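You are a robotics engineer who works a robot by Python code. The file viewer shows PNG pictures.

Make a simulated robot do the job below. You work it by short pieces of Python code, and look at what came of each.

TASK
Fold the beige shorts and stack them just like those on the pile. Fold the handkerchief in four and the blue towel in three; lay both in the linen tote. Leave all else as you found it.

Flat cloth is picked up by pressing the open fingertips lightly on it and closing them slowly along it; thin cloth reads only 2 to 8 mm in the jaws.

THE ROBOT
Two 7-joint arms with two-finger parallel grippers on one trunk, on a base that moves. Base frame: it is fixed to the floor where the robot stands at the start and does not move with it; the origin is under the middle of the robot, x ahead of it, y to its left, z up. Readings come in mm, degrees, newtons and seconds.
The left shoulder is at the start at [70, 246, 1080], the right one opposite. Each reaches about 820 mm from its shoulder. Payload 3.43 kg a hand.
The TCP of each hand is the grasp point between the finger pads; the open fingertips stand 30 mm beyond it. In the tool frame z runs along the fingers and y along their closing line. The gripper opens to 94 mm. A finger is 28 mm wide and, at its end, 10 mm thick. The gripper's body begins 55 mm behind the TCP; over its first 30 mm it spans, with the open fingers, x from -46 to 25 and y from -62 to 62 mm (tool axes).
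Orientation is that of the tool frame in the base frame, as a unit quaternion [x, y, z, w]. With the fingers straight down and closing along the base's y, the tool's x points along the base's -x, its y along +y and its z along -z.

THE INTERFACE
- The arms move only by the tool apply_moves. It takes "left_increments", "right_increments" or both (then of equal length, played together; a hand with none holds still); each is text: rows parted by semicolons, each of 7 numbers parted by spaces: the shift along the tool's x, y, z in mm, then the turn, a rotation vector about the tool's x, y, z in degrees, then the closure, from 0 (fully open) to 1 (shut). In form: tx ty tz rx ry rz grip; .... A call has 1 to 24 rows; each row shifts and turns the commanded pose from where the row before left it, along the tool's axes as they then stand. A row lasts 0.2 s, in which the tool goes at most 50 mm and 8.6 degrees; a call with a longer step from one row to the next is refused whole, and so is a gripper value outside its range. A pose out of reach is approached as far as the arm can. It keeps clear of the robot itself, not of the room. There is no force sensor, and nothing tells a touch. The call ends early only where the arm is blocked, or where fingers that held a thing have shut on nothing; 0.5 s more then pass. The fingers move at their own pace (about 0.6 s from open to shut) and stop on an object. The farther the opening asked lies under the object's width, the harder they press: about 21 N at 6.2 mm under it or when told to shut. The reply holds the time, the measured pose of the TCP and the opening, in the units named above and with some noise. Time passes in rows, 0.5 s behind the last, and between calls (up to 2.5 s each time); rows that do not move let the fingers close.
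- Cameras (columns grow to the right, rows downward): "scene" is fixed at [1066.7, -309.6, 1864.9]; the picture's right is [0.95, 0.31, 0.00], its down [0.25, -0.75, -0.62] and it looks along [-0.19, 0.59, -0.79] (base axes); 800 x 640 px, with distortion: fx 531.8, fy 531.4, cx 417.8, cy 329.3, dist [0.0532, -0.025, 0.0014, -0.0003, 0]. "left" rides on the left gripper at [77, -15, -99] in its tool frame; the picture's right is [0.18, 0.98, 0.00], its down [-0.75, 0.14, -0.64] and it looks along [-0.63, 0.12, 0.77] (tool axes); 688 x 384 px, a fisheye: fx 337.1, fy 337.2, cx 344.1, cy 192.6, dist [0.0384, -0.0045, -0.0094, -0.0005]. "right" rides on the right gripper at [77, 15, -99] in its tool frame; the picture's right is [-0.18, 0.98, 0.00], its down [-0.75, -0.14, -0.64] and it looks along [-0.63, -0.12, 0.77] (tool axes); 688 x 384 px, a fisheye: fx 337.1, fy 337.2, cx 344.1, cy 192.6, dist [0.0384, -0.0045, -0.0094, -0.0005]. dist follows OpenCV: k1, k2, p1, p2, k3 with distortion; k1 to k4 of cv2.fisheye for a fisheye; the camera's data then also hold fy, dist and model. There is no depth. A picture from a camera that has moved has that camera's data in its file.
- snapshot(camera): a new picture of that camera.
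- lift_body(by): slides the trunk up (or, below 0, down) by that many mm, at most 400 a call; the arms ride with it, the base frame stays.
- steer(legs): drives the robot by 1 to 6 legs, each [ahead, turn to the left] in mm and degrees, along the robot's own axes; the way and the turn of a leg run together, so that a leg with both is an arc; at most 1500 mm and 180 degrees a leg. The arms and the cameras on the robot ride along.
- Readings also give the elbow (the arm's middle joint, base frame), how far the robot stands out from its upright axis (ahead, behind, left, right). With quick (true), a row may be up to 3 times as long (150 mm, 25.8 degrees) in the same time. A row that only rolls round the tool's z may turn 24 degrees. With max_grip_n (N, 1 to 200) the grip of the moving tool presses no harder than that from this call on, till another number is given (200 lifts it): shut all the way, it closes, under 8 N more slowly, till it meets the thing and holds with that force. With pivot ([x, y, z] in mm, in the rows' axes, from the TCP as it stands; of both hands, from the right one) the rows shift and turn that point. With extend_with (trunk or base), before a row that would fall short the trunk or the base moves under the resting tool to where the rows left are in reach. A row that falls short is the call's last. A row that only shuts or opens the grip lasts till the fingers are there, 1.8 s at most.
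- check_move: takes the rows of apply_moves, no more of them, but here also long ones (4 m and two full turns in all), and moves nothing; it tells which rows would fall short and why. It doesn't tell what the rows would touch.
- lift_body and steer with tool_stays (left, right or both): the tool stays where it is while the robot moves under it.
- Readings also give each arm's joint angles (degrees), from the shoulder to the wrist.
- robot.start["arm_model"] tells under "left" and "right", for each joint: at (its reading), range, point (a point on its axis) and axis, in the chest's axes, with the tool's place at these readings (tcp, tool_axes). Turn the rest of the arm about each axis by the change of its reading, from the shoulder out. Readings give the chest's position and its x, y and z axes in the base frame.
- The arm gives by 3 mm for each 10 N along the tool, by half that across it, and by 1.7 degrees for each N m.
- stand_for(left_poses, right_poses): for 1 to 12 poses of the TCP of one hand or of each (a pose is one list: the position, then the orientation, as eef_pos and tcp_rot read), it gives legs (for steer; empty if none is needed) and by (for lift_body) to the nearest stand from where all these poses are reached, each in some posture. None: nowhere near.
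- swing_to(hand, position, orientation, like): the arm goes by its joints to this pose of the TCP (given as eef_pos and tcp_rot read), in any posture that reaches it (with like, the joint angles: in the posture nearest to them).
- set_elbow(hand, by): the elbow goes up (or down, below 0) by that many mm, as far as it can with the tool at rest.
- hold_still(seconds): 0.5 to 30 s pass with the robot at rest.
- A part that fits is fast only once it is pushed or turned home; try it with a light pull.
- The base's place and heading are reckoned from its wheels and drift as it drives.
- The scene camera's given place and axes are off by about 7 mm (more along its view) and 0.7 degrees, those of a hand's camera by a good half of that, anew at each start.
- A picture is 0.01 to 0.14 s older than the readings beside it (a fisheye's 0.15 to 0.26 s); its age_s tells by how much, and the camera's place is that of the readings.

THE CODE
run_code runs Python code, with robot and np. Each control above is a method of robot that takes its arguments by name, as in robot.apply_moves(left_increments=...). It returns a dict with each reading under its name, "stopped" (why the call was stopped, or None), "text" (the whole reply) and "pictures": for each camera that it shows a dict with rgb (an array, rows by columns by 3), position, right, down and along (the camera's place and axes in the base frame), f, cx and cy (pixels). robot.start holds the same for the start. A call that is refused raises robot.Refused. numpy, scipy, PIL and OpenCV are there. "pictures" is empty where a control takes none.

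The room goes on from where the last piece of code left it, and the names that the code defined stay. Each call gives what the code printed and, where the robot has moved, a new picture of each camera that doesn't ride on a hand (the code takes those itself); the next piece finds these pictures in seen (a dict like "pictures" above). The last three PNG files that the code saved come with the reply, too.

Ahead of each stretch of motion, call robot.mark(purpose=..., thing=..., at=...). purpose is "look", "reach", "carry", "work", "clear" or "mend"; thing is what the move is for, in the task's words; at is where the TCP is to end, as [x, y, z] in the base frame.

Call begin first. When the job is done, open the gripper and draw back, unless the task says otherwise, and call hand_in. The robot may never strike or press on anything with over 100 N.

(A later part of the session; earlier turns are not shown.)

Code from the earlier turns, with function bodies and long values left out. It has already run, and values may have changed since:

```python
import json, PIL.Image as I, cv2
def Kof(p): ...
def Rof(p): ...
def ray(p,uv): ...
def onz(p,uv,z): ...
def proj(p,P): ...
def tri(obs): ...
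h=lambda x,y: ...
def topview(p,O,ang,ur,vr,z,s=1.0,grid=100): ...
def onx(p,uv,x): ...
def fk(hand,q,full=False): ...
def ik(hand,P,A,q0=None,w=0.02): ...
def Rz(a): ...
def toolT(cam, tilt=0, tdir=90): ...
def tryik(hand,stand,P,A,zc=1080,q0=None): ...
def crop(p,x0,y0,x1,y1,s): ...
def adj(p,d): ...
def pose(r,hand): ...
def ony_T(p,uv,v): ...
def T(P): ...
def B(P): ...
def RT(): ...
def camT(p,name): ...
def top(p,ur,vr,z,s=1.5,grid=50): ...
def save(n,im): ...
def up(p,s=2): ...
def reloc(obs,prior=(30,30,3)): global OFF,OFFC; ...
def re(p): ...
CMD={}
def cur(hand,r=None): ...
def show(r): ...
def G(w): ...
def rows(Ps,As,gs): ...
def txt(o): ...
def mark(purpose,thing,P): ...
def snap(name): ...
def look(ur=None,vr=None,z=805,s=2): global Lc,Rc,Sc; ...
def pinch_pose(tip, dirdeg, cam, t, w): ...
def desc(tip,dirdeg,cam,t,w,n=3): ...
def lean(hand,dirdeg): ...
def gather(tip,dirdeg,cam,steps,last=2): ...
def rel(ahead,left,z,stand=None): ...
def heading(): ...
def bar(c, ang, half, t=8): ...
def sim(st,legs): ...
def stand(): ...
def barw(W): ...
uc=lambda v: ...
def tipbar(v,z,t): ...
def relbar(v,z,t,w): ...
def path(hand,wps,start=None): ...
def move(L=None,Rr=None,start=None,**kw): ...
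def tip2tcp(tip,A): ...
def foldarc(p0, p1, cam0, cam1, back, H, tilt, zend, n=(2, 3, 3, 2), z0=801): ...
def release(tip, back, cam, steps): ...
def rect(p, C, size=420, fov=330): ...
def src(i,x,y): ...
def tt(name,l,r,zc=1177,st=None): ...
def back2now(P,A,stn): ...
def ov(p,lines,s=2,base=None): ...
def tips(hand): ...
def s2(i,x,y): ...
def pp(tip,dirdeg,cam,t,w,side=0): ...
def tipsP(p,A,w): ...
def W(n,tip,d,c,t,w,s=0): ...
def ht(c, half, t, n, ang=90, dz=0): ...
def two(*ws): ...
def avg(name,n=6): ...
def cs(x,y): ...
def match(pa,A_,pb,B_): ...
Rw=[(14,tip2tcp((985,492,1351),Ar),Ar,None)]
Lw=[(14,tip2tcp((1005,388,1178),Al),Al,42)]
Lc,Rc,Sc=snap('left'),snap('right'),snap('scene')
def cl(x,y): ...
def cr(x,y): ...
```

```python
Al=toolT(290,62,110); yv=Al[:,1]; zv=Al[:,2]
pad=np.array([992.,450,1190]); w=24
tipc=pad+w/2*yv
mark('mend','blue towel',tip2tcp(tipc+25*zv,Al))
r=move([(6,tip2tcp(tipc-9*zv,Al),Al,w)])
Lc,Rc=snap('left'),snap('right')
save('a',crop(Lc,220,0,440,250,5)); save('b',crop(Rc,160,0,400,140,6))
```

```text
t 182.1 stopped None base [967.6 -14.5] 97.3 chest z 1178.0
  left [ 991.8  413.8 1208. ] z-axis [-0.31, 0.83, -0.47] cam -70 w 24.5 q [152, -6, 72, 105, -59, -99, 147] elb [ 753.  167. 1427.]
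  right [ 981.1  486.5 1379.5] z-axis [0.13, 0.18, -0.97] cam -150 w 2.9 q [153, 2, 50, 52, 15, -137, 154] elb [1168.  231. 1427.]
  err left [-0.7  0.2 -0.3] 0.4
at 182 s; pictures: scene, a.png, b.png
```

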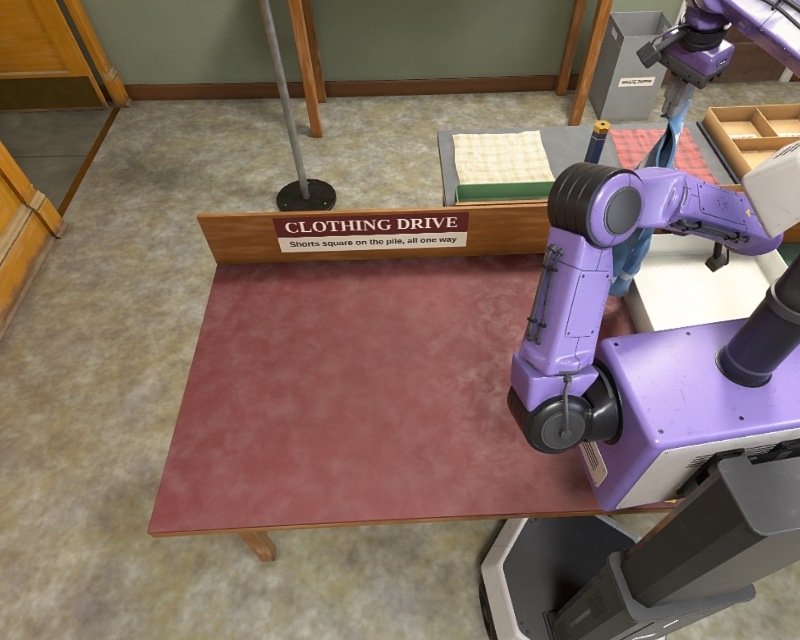

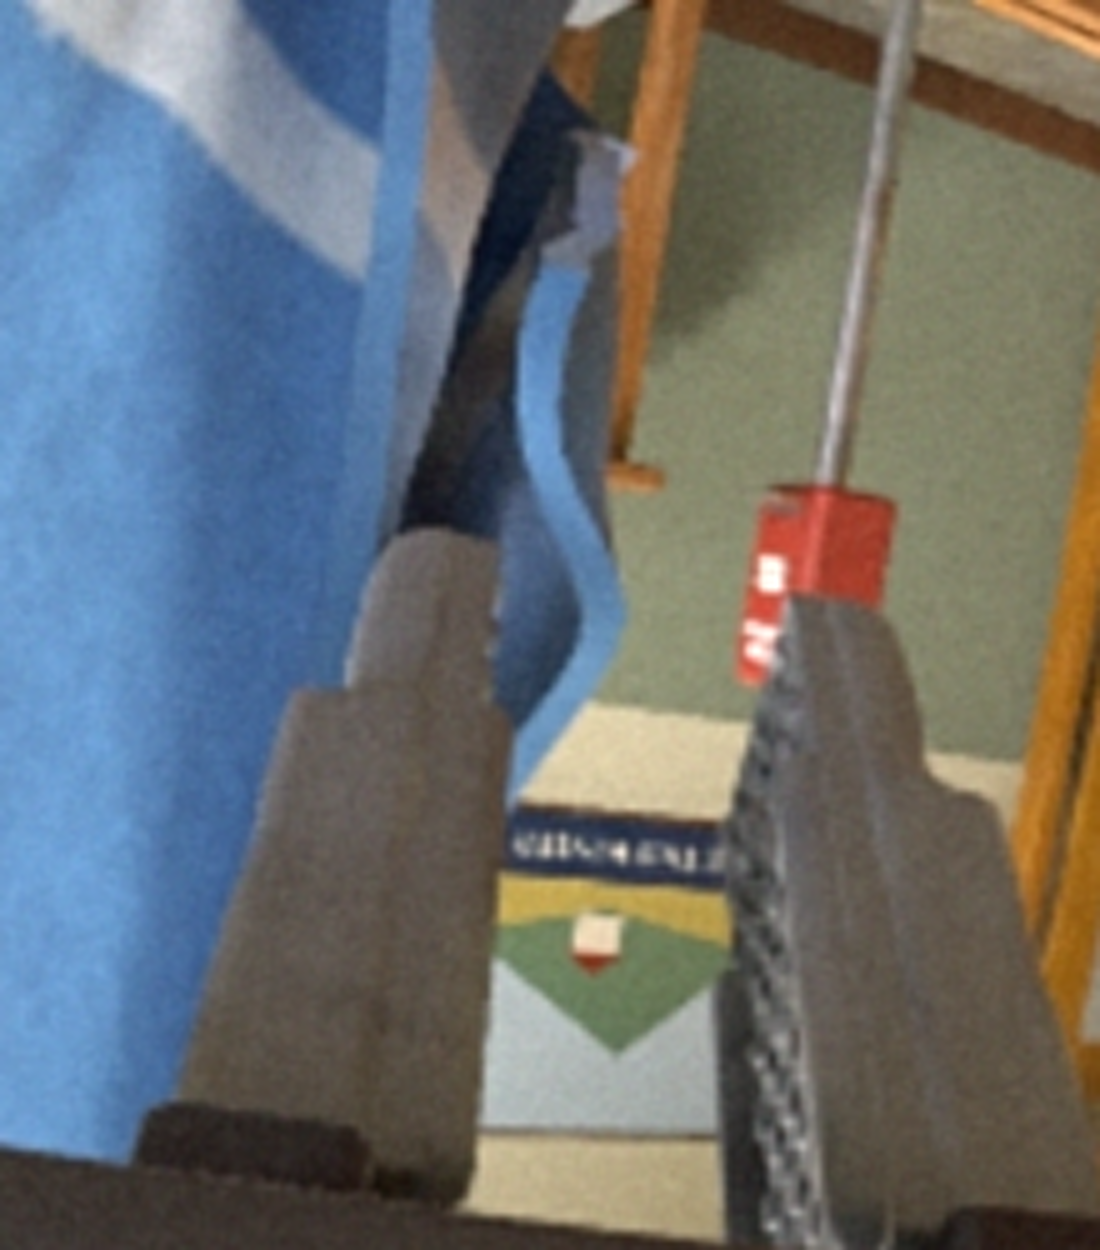

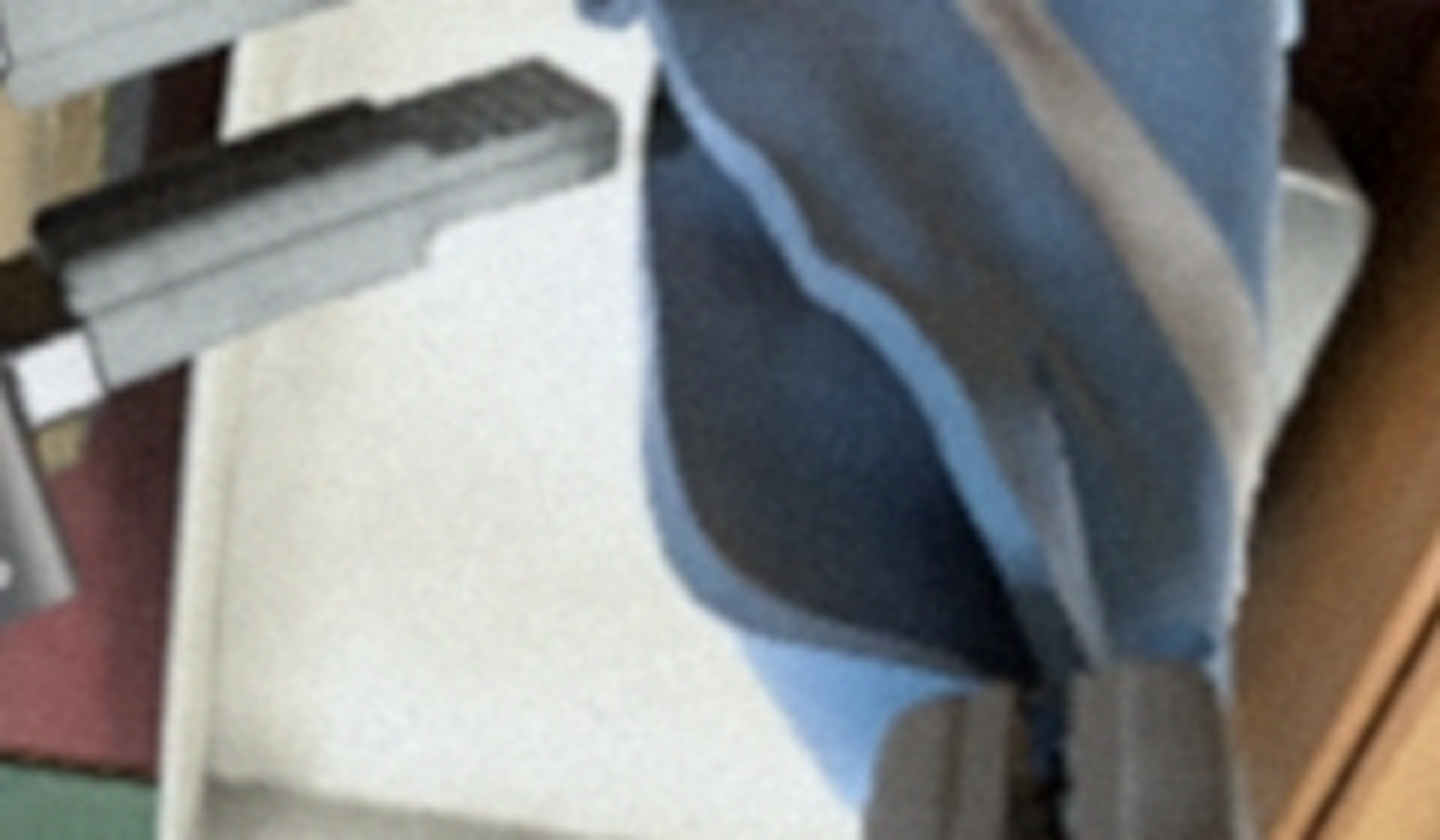

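```python
c1=tipc+2*yv+[0,0,-4]
r=move([(2,tip2tcp(c1+2*zv,Al),Al,w),(4,tip2tcp(c1+28*zv+[0,0,-6]+1*yv,Al),Al,w)],start='cmd')
Lc,Rc=snap('left'),snap('right')
save('a',crop(Lc,220,0,440,250,5)); save('b',crop(Rc,160,0,400,140,6))
```

```text
t 184.9 stopped None base [967.6 -14.5] 97.3 chest z 1177.9
  left [ 978.1  443.2 1181. ] z-axis [-0.3, 0.83, -0.47] cam -70 w 24.5 q [148, -6, 68, 105, -66, -96, 147] elb [ 748.  188. 1414.]
  right [ 981.3  486.2 1379.6] z-axis [0.13, 0.18, -0.97] cam -150 w 2.9 q [153, 2, 50, 52, 15, -137, 154] elb [1168.  231. 1427.]
  err left [-0.4 -0.   0.1] 0.3
at 185 s; pictures: scene, a.png, b.png
```

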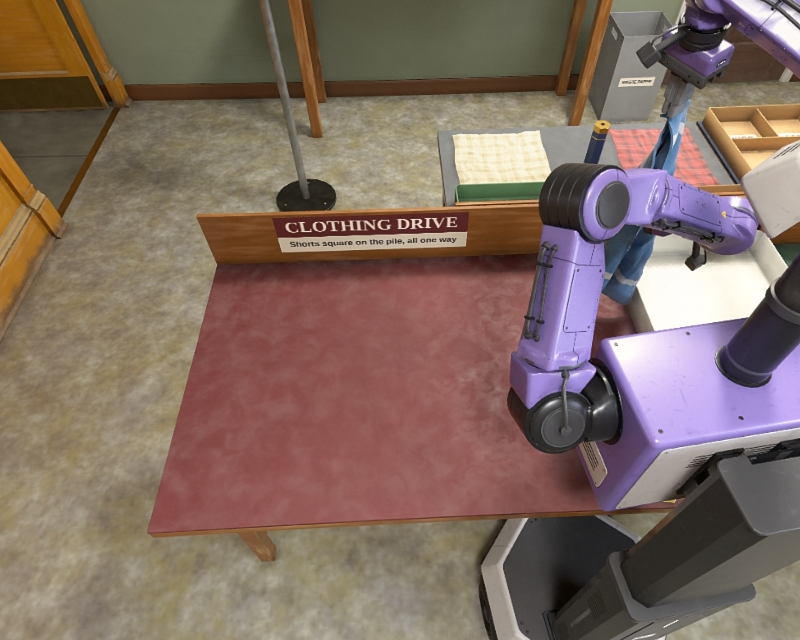

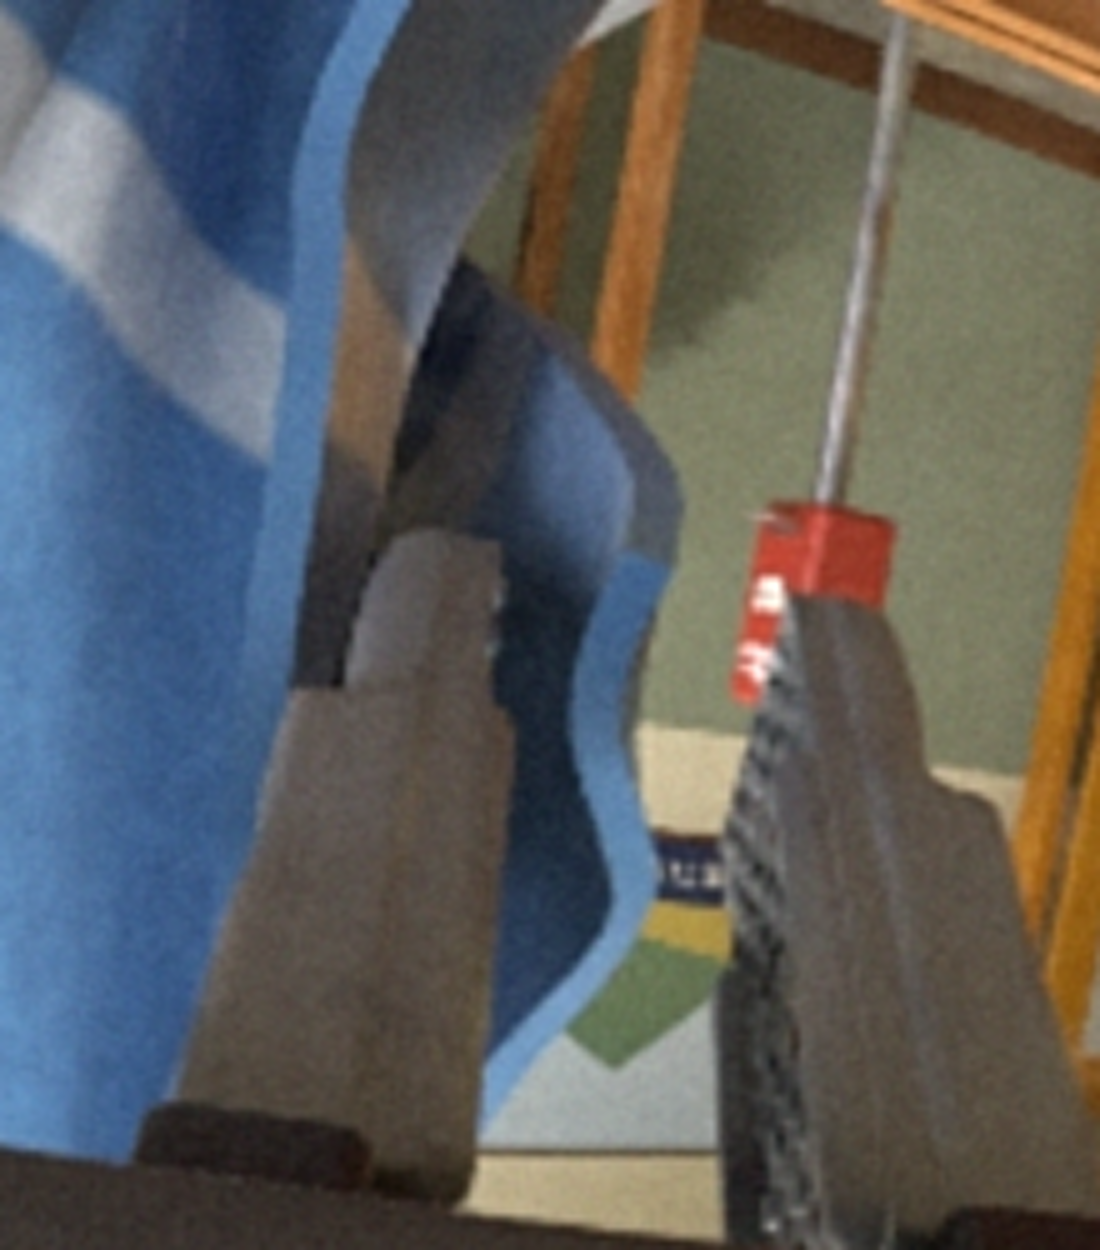

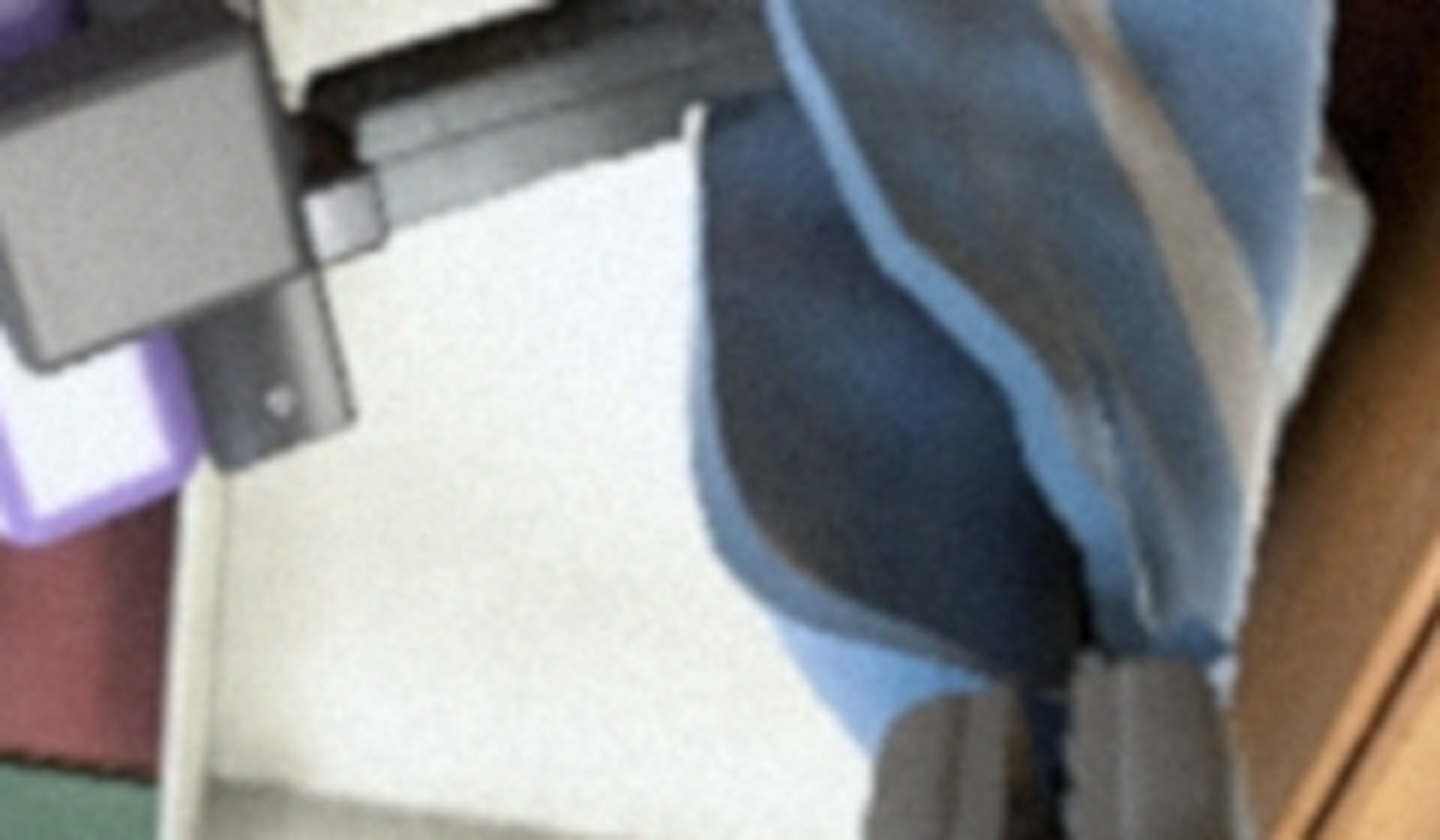

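```python
Lc,Rc=snap('left'),snap('right')
save('a',crop(Lc,220,0,440,250,5)); save('b',crop(Rc,160,0,400,140,6))
def cl(x,y): return np.array([220+(x+.5)/5-.5,(y+.5)/5-.5])
p,A=cur('left')
Bc=np.array([cr(*a) for a in[(700,-150),(775,0),(820,110),(890,255),(1020,380),(1060,480)]]); Bd=np.vstack([np.linspace(Bc[i],Bc[i+1],30) for i in range(len(Bc)-1)])
for a in[(645,560),(600,700),(635,880),(590,970),(500,1080)]:
    res=[tri([(Lc,cl(*a)),(Rc,b)]) for b in Bd]; k=int(np.argmin([x[1][0] for x in res])); print(a,Bd[k].round(),res[k],'tool',(A.T@(res[k][0]-p)).round(1))
```

```text
(645, 560) [279. -19.] (array([ 975.5,  455. , 1154.1]), [0.1, 0.1]) tool [18.  -1.7 23.3]
(600, 700) [282. -14.] (array([ 976.3,  457.9, 1166.3]), [0.0, 0.0]) tool [ 6.1 -3.4 19.7]
(635, 880) [281. -16.] (array([ 971. ,  456.1, 1181.2]), [0.2, 0.2]) tool [-7.1  2.1 12.7]
(590, 970) [284. -10.] (array([ 972.7,  459.3, 1190.1]), [0.0, 0.0]) tool [-16.1  -0.5  10.6]
(500, 1080) [290.   1.] (array([ 977.1,  465.2, 1202.3]), [0.0, 0.0]) tool [-28.7  -6.7   8.3]
at 186 s; pictures: a.png, b.png
```

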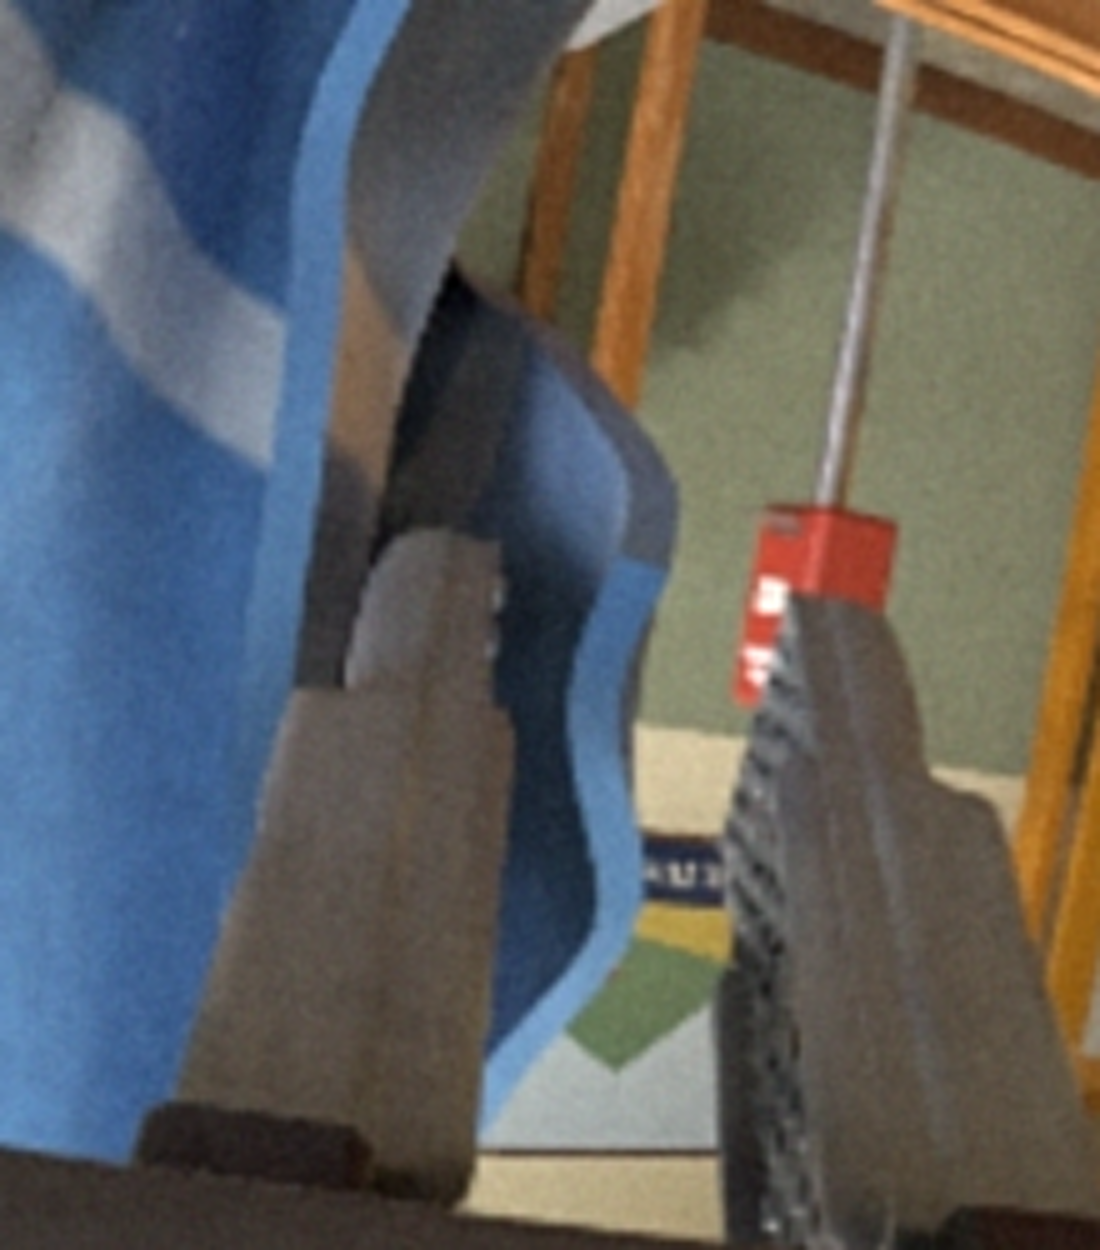

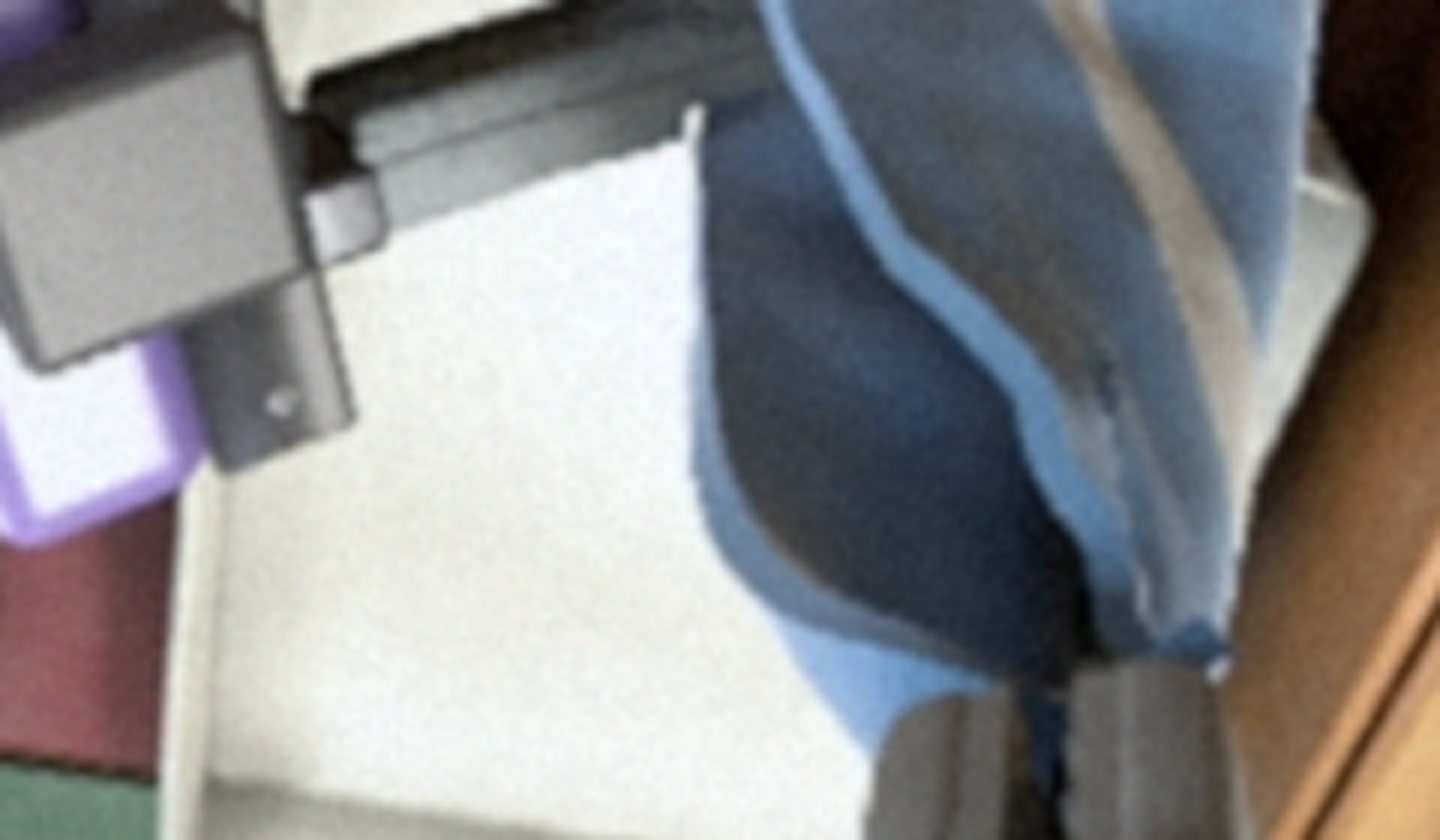

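```python
p,A=CMD['left']; t0=p+30*A[:,2]; Al2=toolT(290,71,110)
t1=t0+7*yv+13*Al2[:,2]+[0,0,4]
r=move([(4,tip2tcp(t1,Al2),Al2,24),(2,tip2tcp(t1-3*yv,Al2),Al2,8),(2,None,None,0),(1,None,None,0)],start='cmd')
Lc,Rc=snap('left'),snap('right')
save('a',crop(Lc,220,0,440,250,5)); save('b',crop(Rc,160,0,400,140,6))
```

```text
t 188.6 stopped None base [967.6 -14.5] 97.3 chest z 1177.9
  left [ 970.5  451.8 1176.1] z-axis [-0.32, 0.89, -0.33] cam -70 w 3.1 q [151, -10, 63, 108, -72, -96, 154] elb [ 768.  179. 1416.]
  right [ 981.2  486.3 1379.6] z-axis [0.13, 0.18, -0.97] cam -150 w 2.9 q [153, 2, 50, 52, 15, -137, 154] elb [1168.  231. 1427.]
  err left [-0.6  0.2 -0.3] 0.1
at 189 s; pictures: scene, a.png, b.png
```

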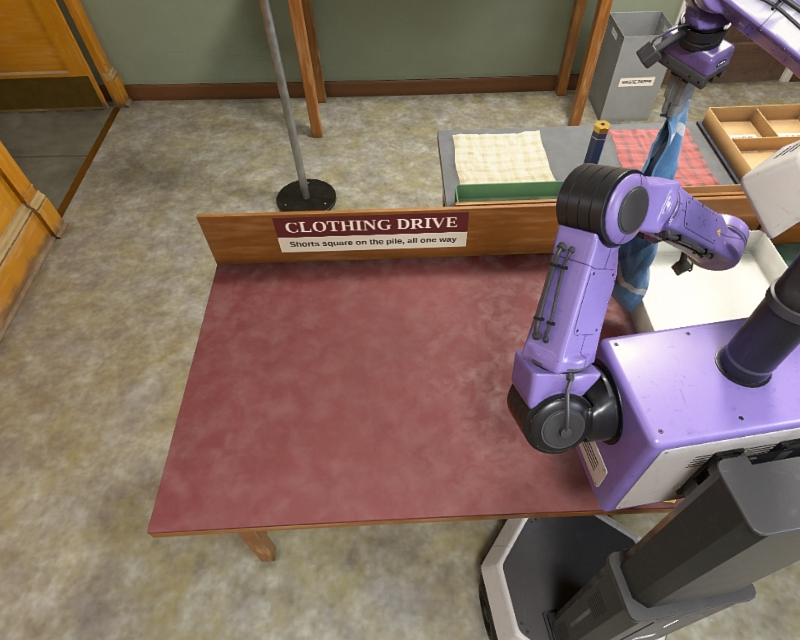

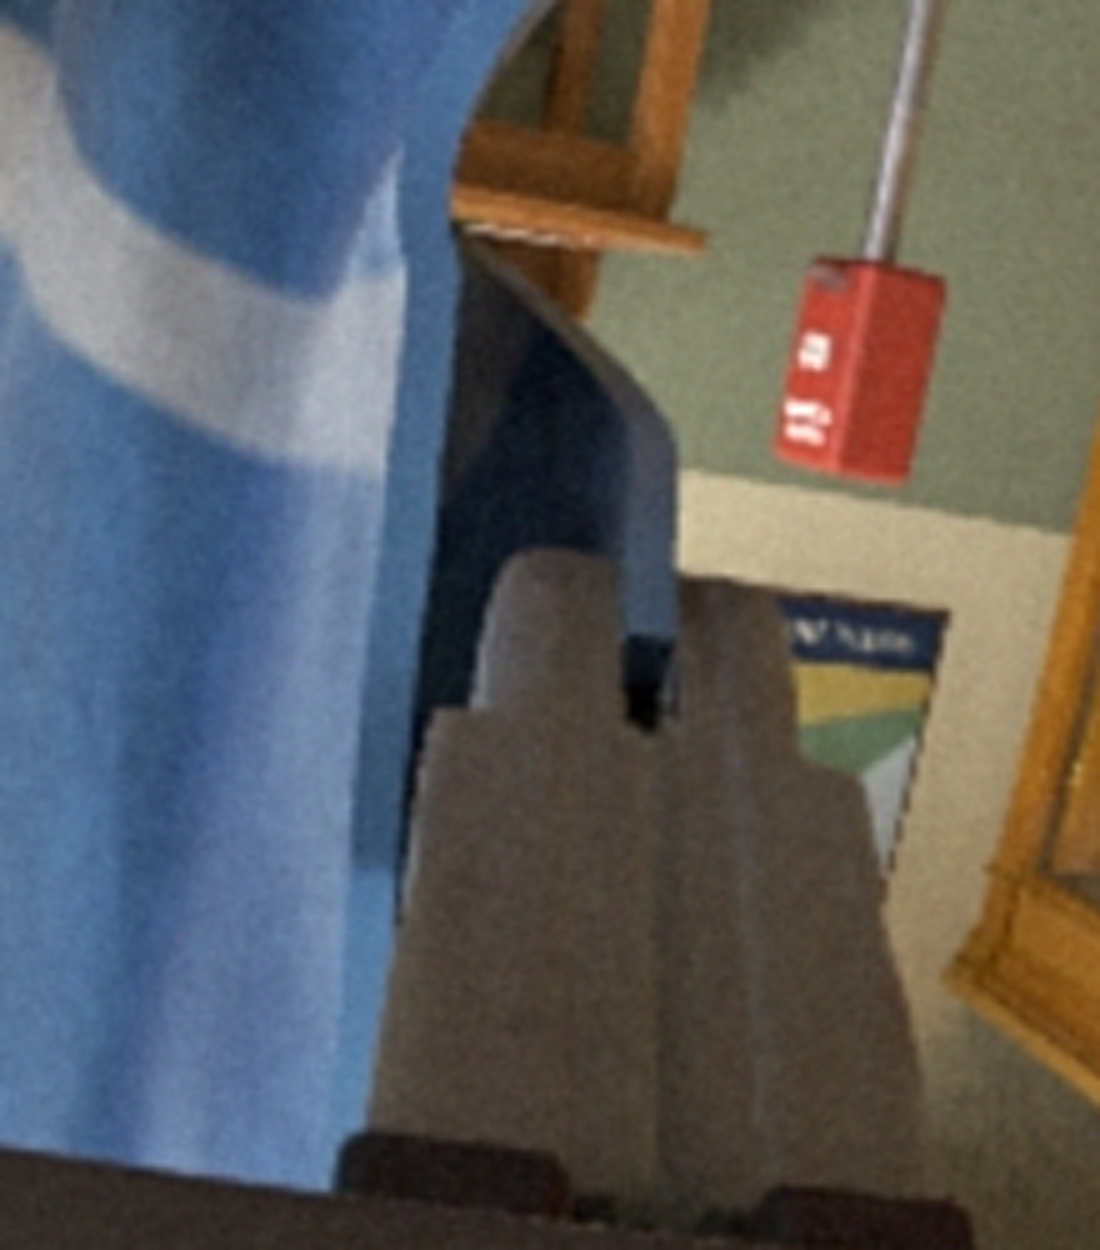

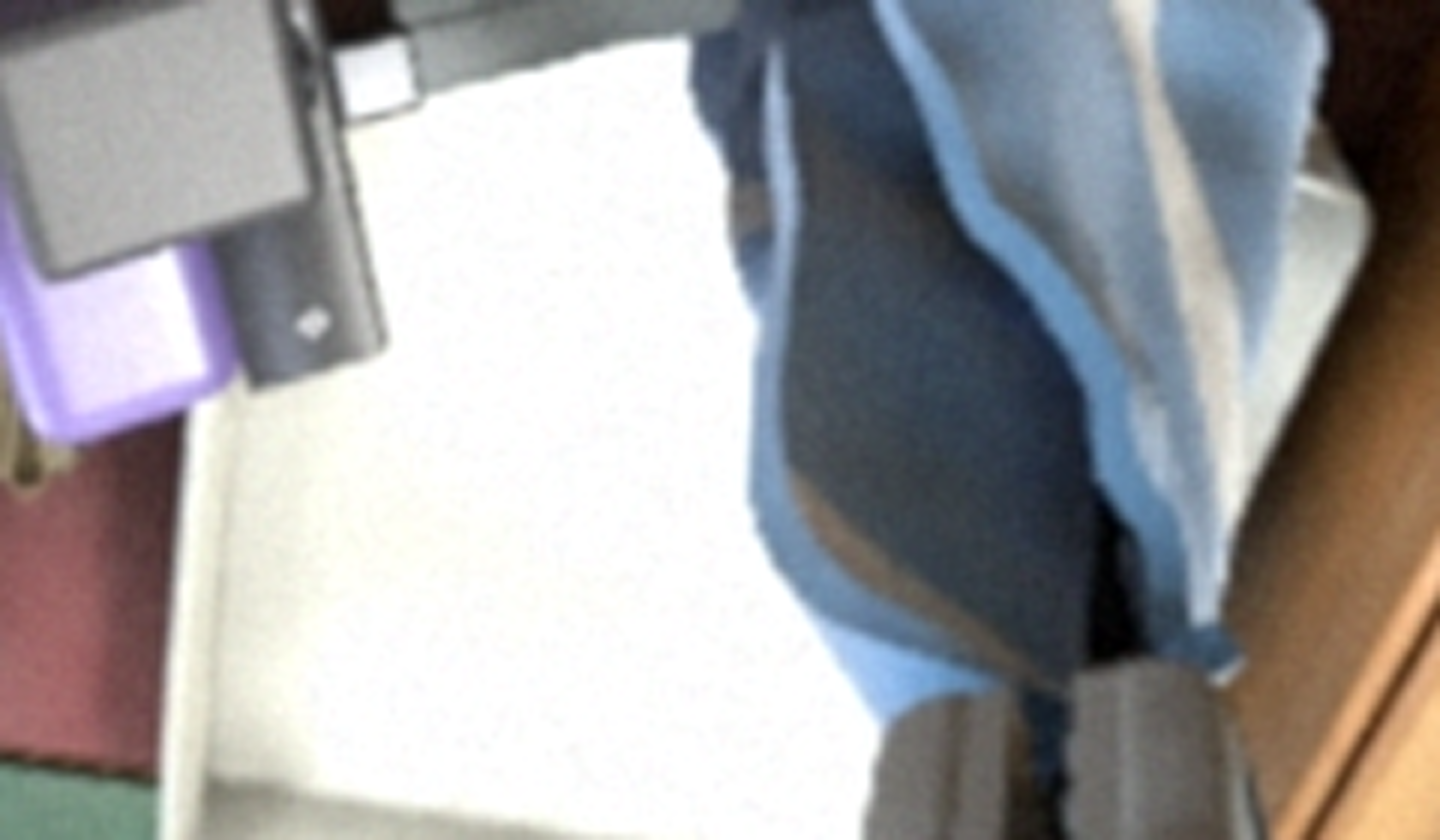

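```python
p,A=cur('left')
for x in(10,14,20):
    print(x,[(d,((proj(Lc,p+A@[x,0,30-d])[0]+.5-[220,0])*5).round().tolist()) for d in(0,5,10,15,20,25)])
pr_,Ar_=cur('right'); tl=p+30*A[:,2]; tr=pr_+30*Ar_[:,2]; print(tl,tr,np.linalg.norm(tl-tr))
def WP(n,tl,Al,tr,Ar): return (n,tip2tcp(tl,Al),Al,None),(n,tip2tcp(tr,Ar),Ar,None)
seq=[(7,(895,480,1195),toolT(255,62,103),(985,510,1348),toolT(-100,16,72)),
     (7,(805,520,1265),toolT(215,52,95),(975,535,1342),toolT(-48,28,85)),
     (7,(740,560,1330),toolT(180,42,90),(965,560,1330),toolT(0,42,90))]
for s in seq: print(np.linalg.norm(np.array(s[1])-s[3]))
Lw,Rw=two(*[WP(*s) for s in seq])
move(Lw,Rw,check=True,start='cmd')
```

```text
10 [(0, [645.0, 604.0]), (5, [646.0, 631.0]), (10, [647.0, 660.0]), (15, [648.0, 690.0]), (20, [648.0, 722.0]), (25, [649.0, 756.0])]
14 [(0, [654.0, 565.0]), (5, [655.0, 591.0]), (10, [656.0, 618.0]), (15, [657.0, 648.0]), (20, [658.0, 679.0]), (25, [659.0, 713.0])]
20 [(0, [667.0, 504.0]), (5, [668.0, 528.0]), (10, [670.0, 554.0]), (15, [671.0, 582.0]), (20, [673.0, 612.0]), (25, [675.0, 644.0])]
[ 960.8  478.5 1166.3] [ 985.2  491.7 1350.4] 186.11219146925922
180.02499826412998
187.22713478553263
225.0
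left 21 rows max 20.1 5.5
right 21 rows max 4.3 7.5
every row is in reach
at 189 s; pictures: scene
```

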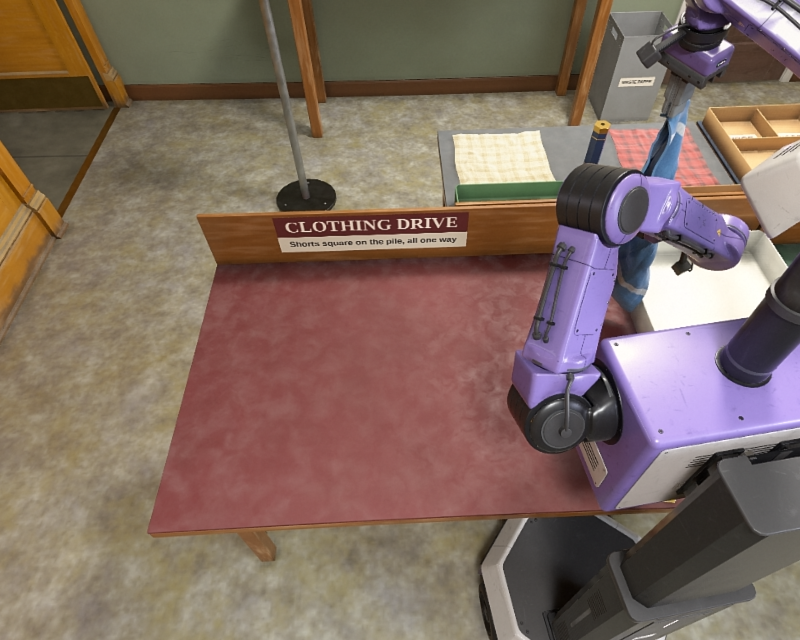

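```python
mark('work','blue towel',Lw[-1][1])
r=move(Lw,Rw,start='cmd')
look(); save('b',crop(Sc,450,40,710,340,4))
```

```text
t 193.8 stopped None base [967.6 -14.5] 97.3 chest z 1178.3
  left [ 739.7  538.6 1351.7] z-axis [-0.01, 0.67, -0.74] cam -180 w 2.9 q [134, 37, 83, 85, -54, -98, -18] elb [ 543.  181. 1351.]
  right [ 965.3  539.5 1351.8] z-axis [0.0, 0.67, -0.74] cam 0 w 2.9 q [118, 20, 109, 81, -59, -134, 22] elb [1241.  337. 1318.]
  err left [-0.3 -1.4 -0.6] 0.3
  err right [ 0.3 -0.4 -0.5] 0.3
at 194 s; pictures: scene, a.png, b.png
```

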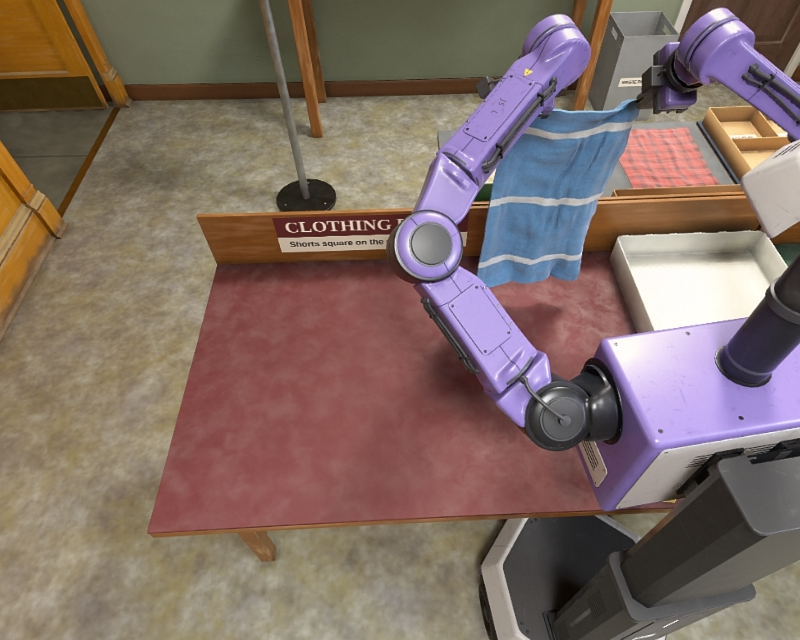

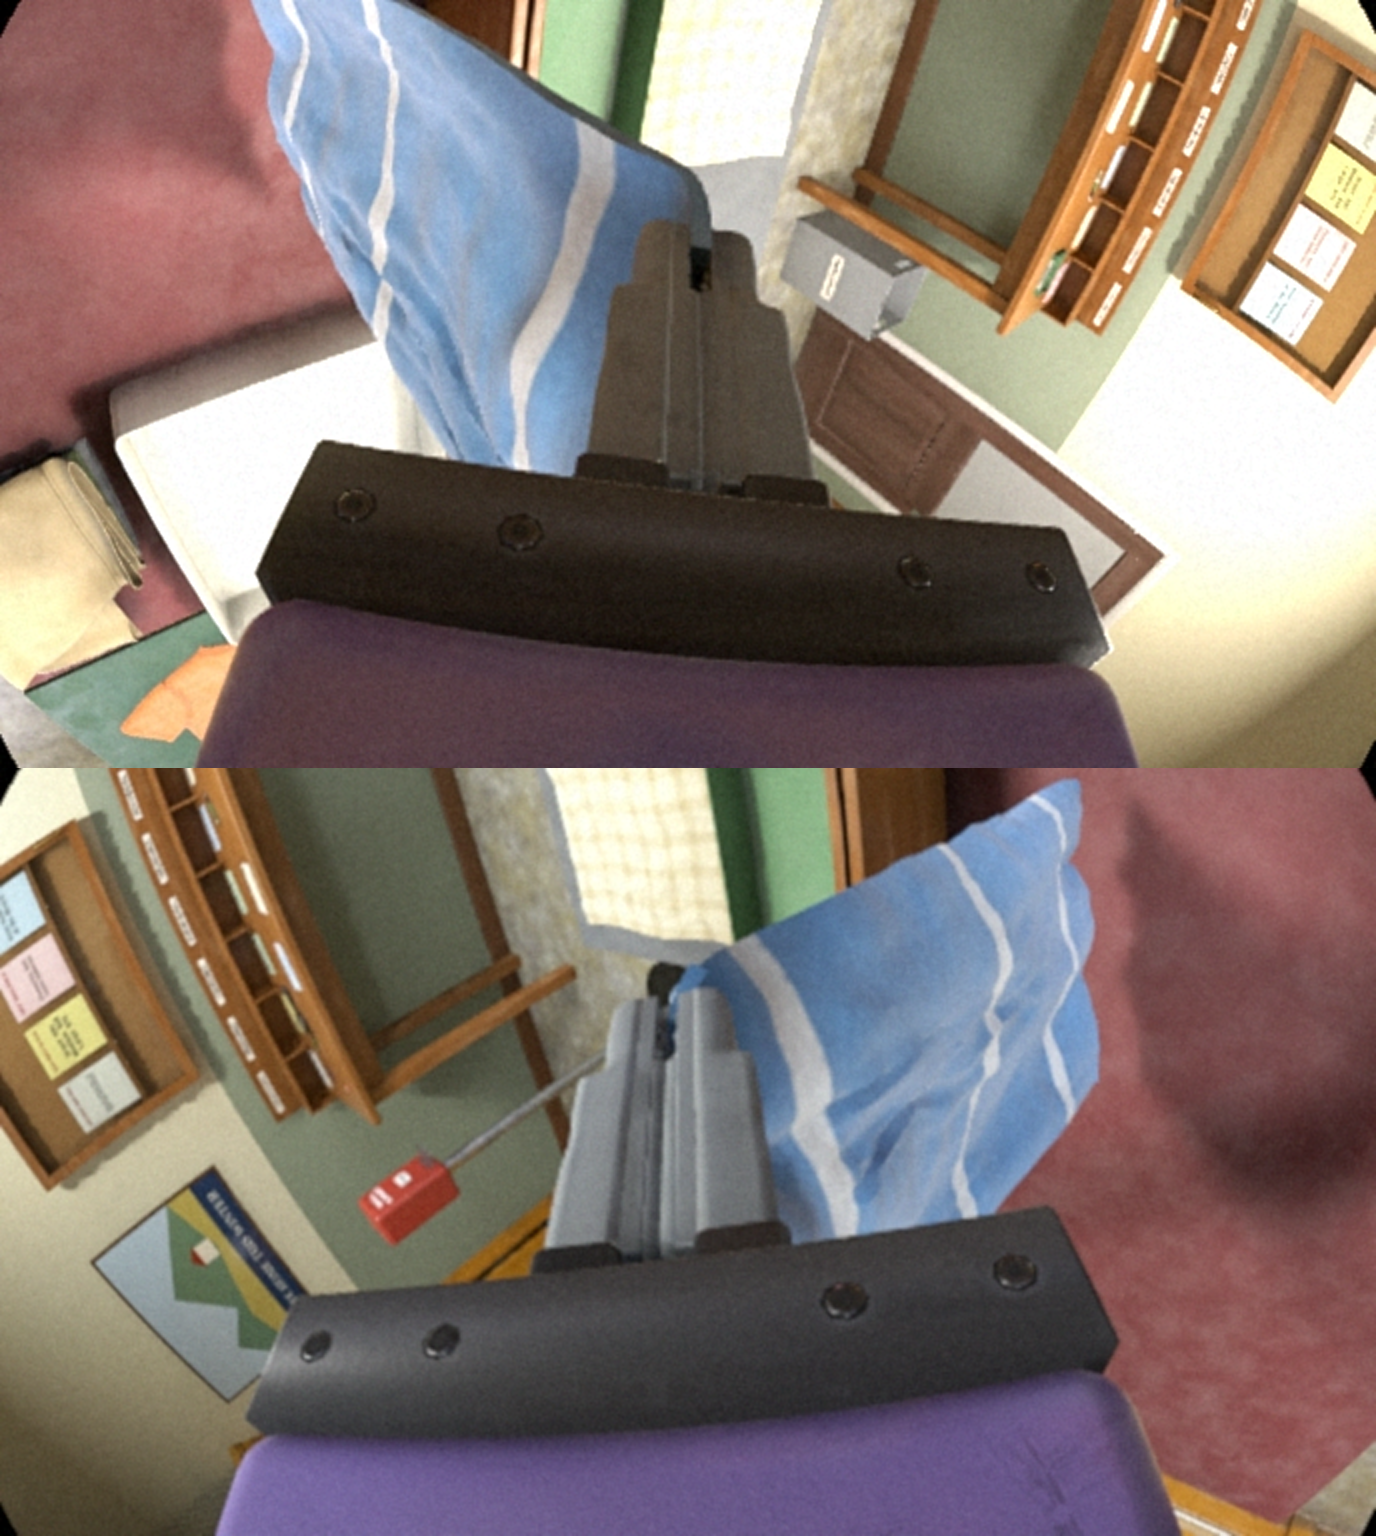

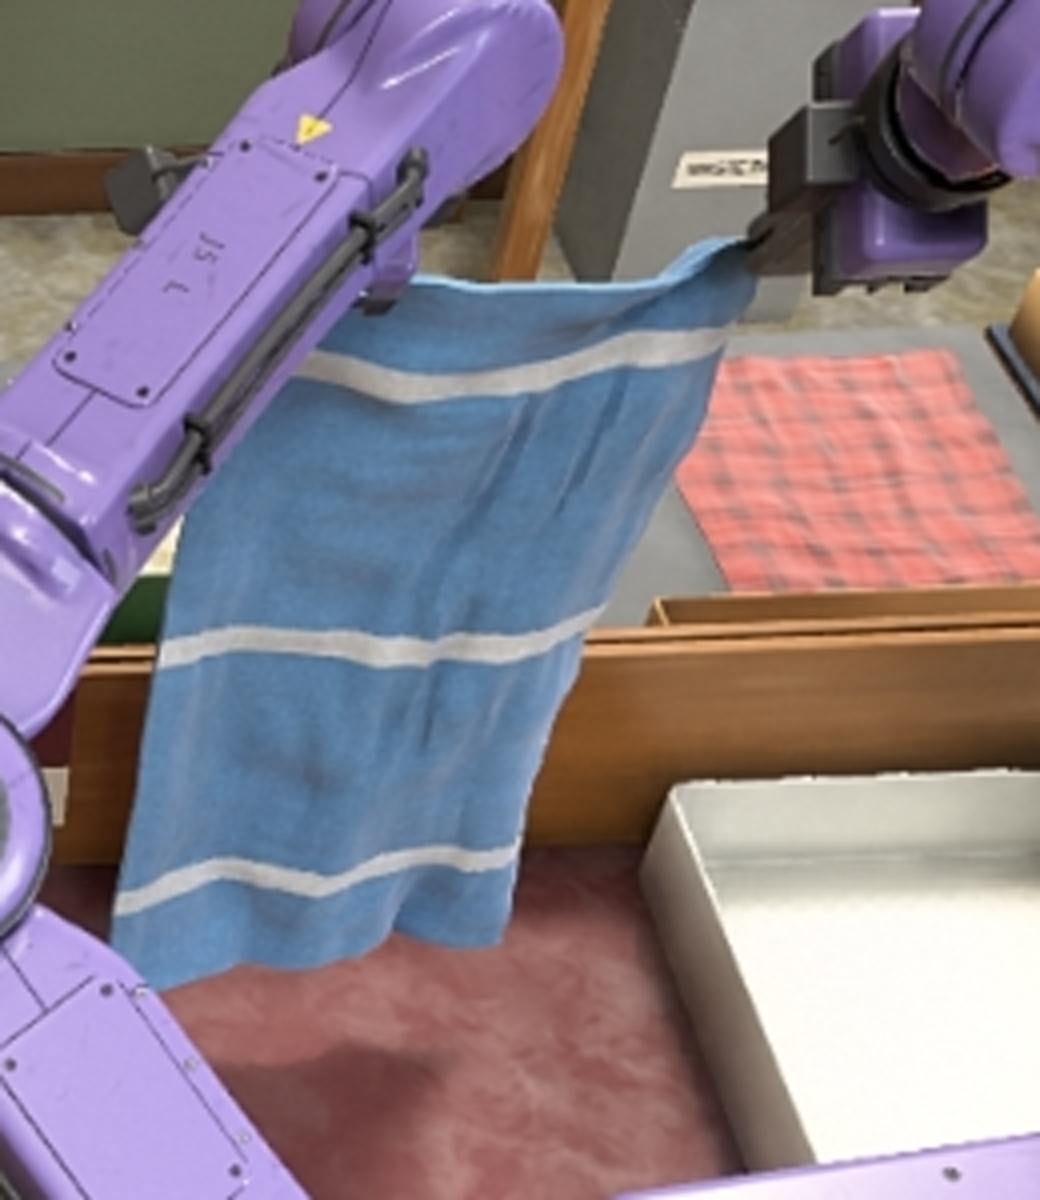

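```python
look(); save('b',crop(Sc,450,40,710,340,4))
Sc2=dict(Sc); Sc2['position']=np.array(Sc['position'])+[11,-2,0]
def front(p,v,ur,zr,s=2):
    U,Z=np.meshgrid(np.arange(ur[0],ur[1],1/s),np.arange(zr[1],zr[0],-1/s)); P=np.stack([U,np.full(U.shape,v),Z],-1)
    m=proj(p,P.reshape(-1,3)).reshape(U.shape+(2,)).astype(np.float32); im=cv2.remap(p['rgb'],m[...,0],m[...,1],cv2.INTER_CUBIC).copy()
    for u in range(ur[0],ur[1],50): cv2.line(im,(int((u-ur[0])*s),0),(int((u-ur[0])*s),im.shape[0]),(0,255,255),1); cv2.putText(im,str(u),(int((u-ur[0])*s)+2,12),0,.42,(255,255,255),1,cv2.LINE_AA)
    for z in range(zr[0],zr[1],50): cv2.line(im,(0,int((zr[1]-z)*s)),(im.shape[1],int((zr[1]-z)*s)),(0,255,255),1); cv2.putText(im,str(z),(2,int((zr[1]-z)*s)-2),0,.42,(255,255,255),1,cv2.LINE_AA)
    return im
save('c',front(Sc2,565,(650,1050),(800,1400)))
```

```text
at 197 s; pictures: a.png, b.png, c.png
```

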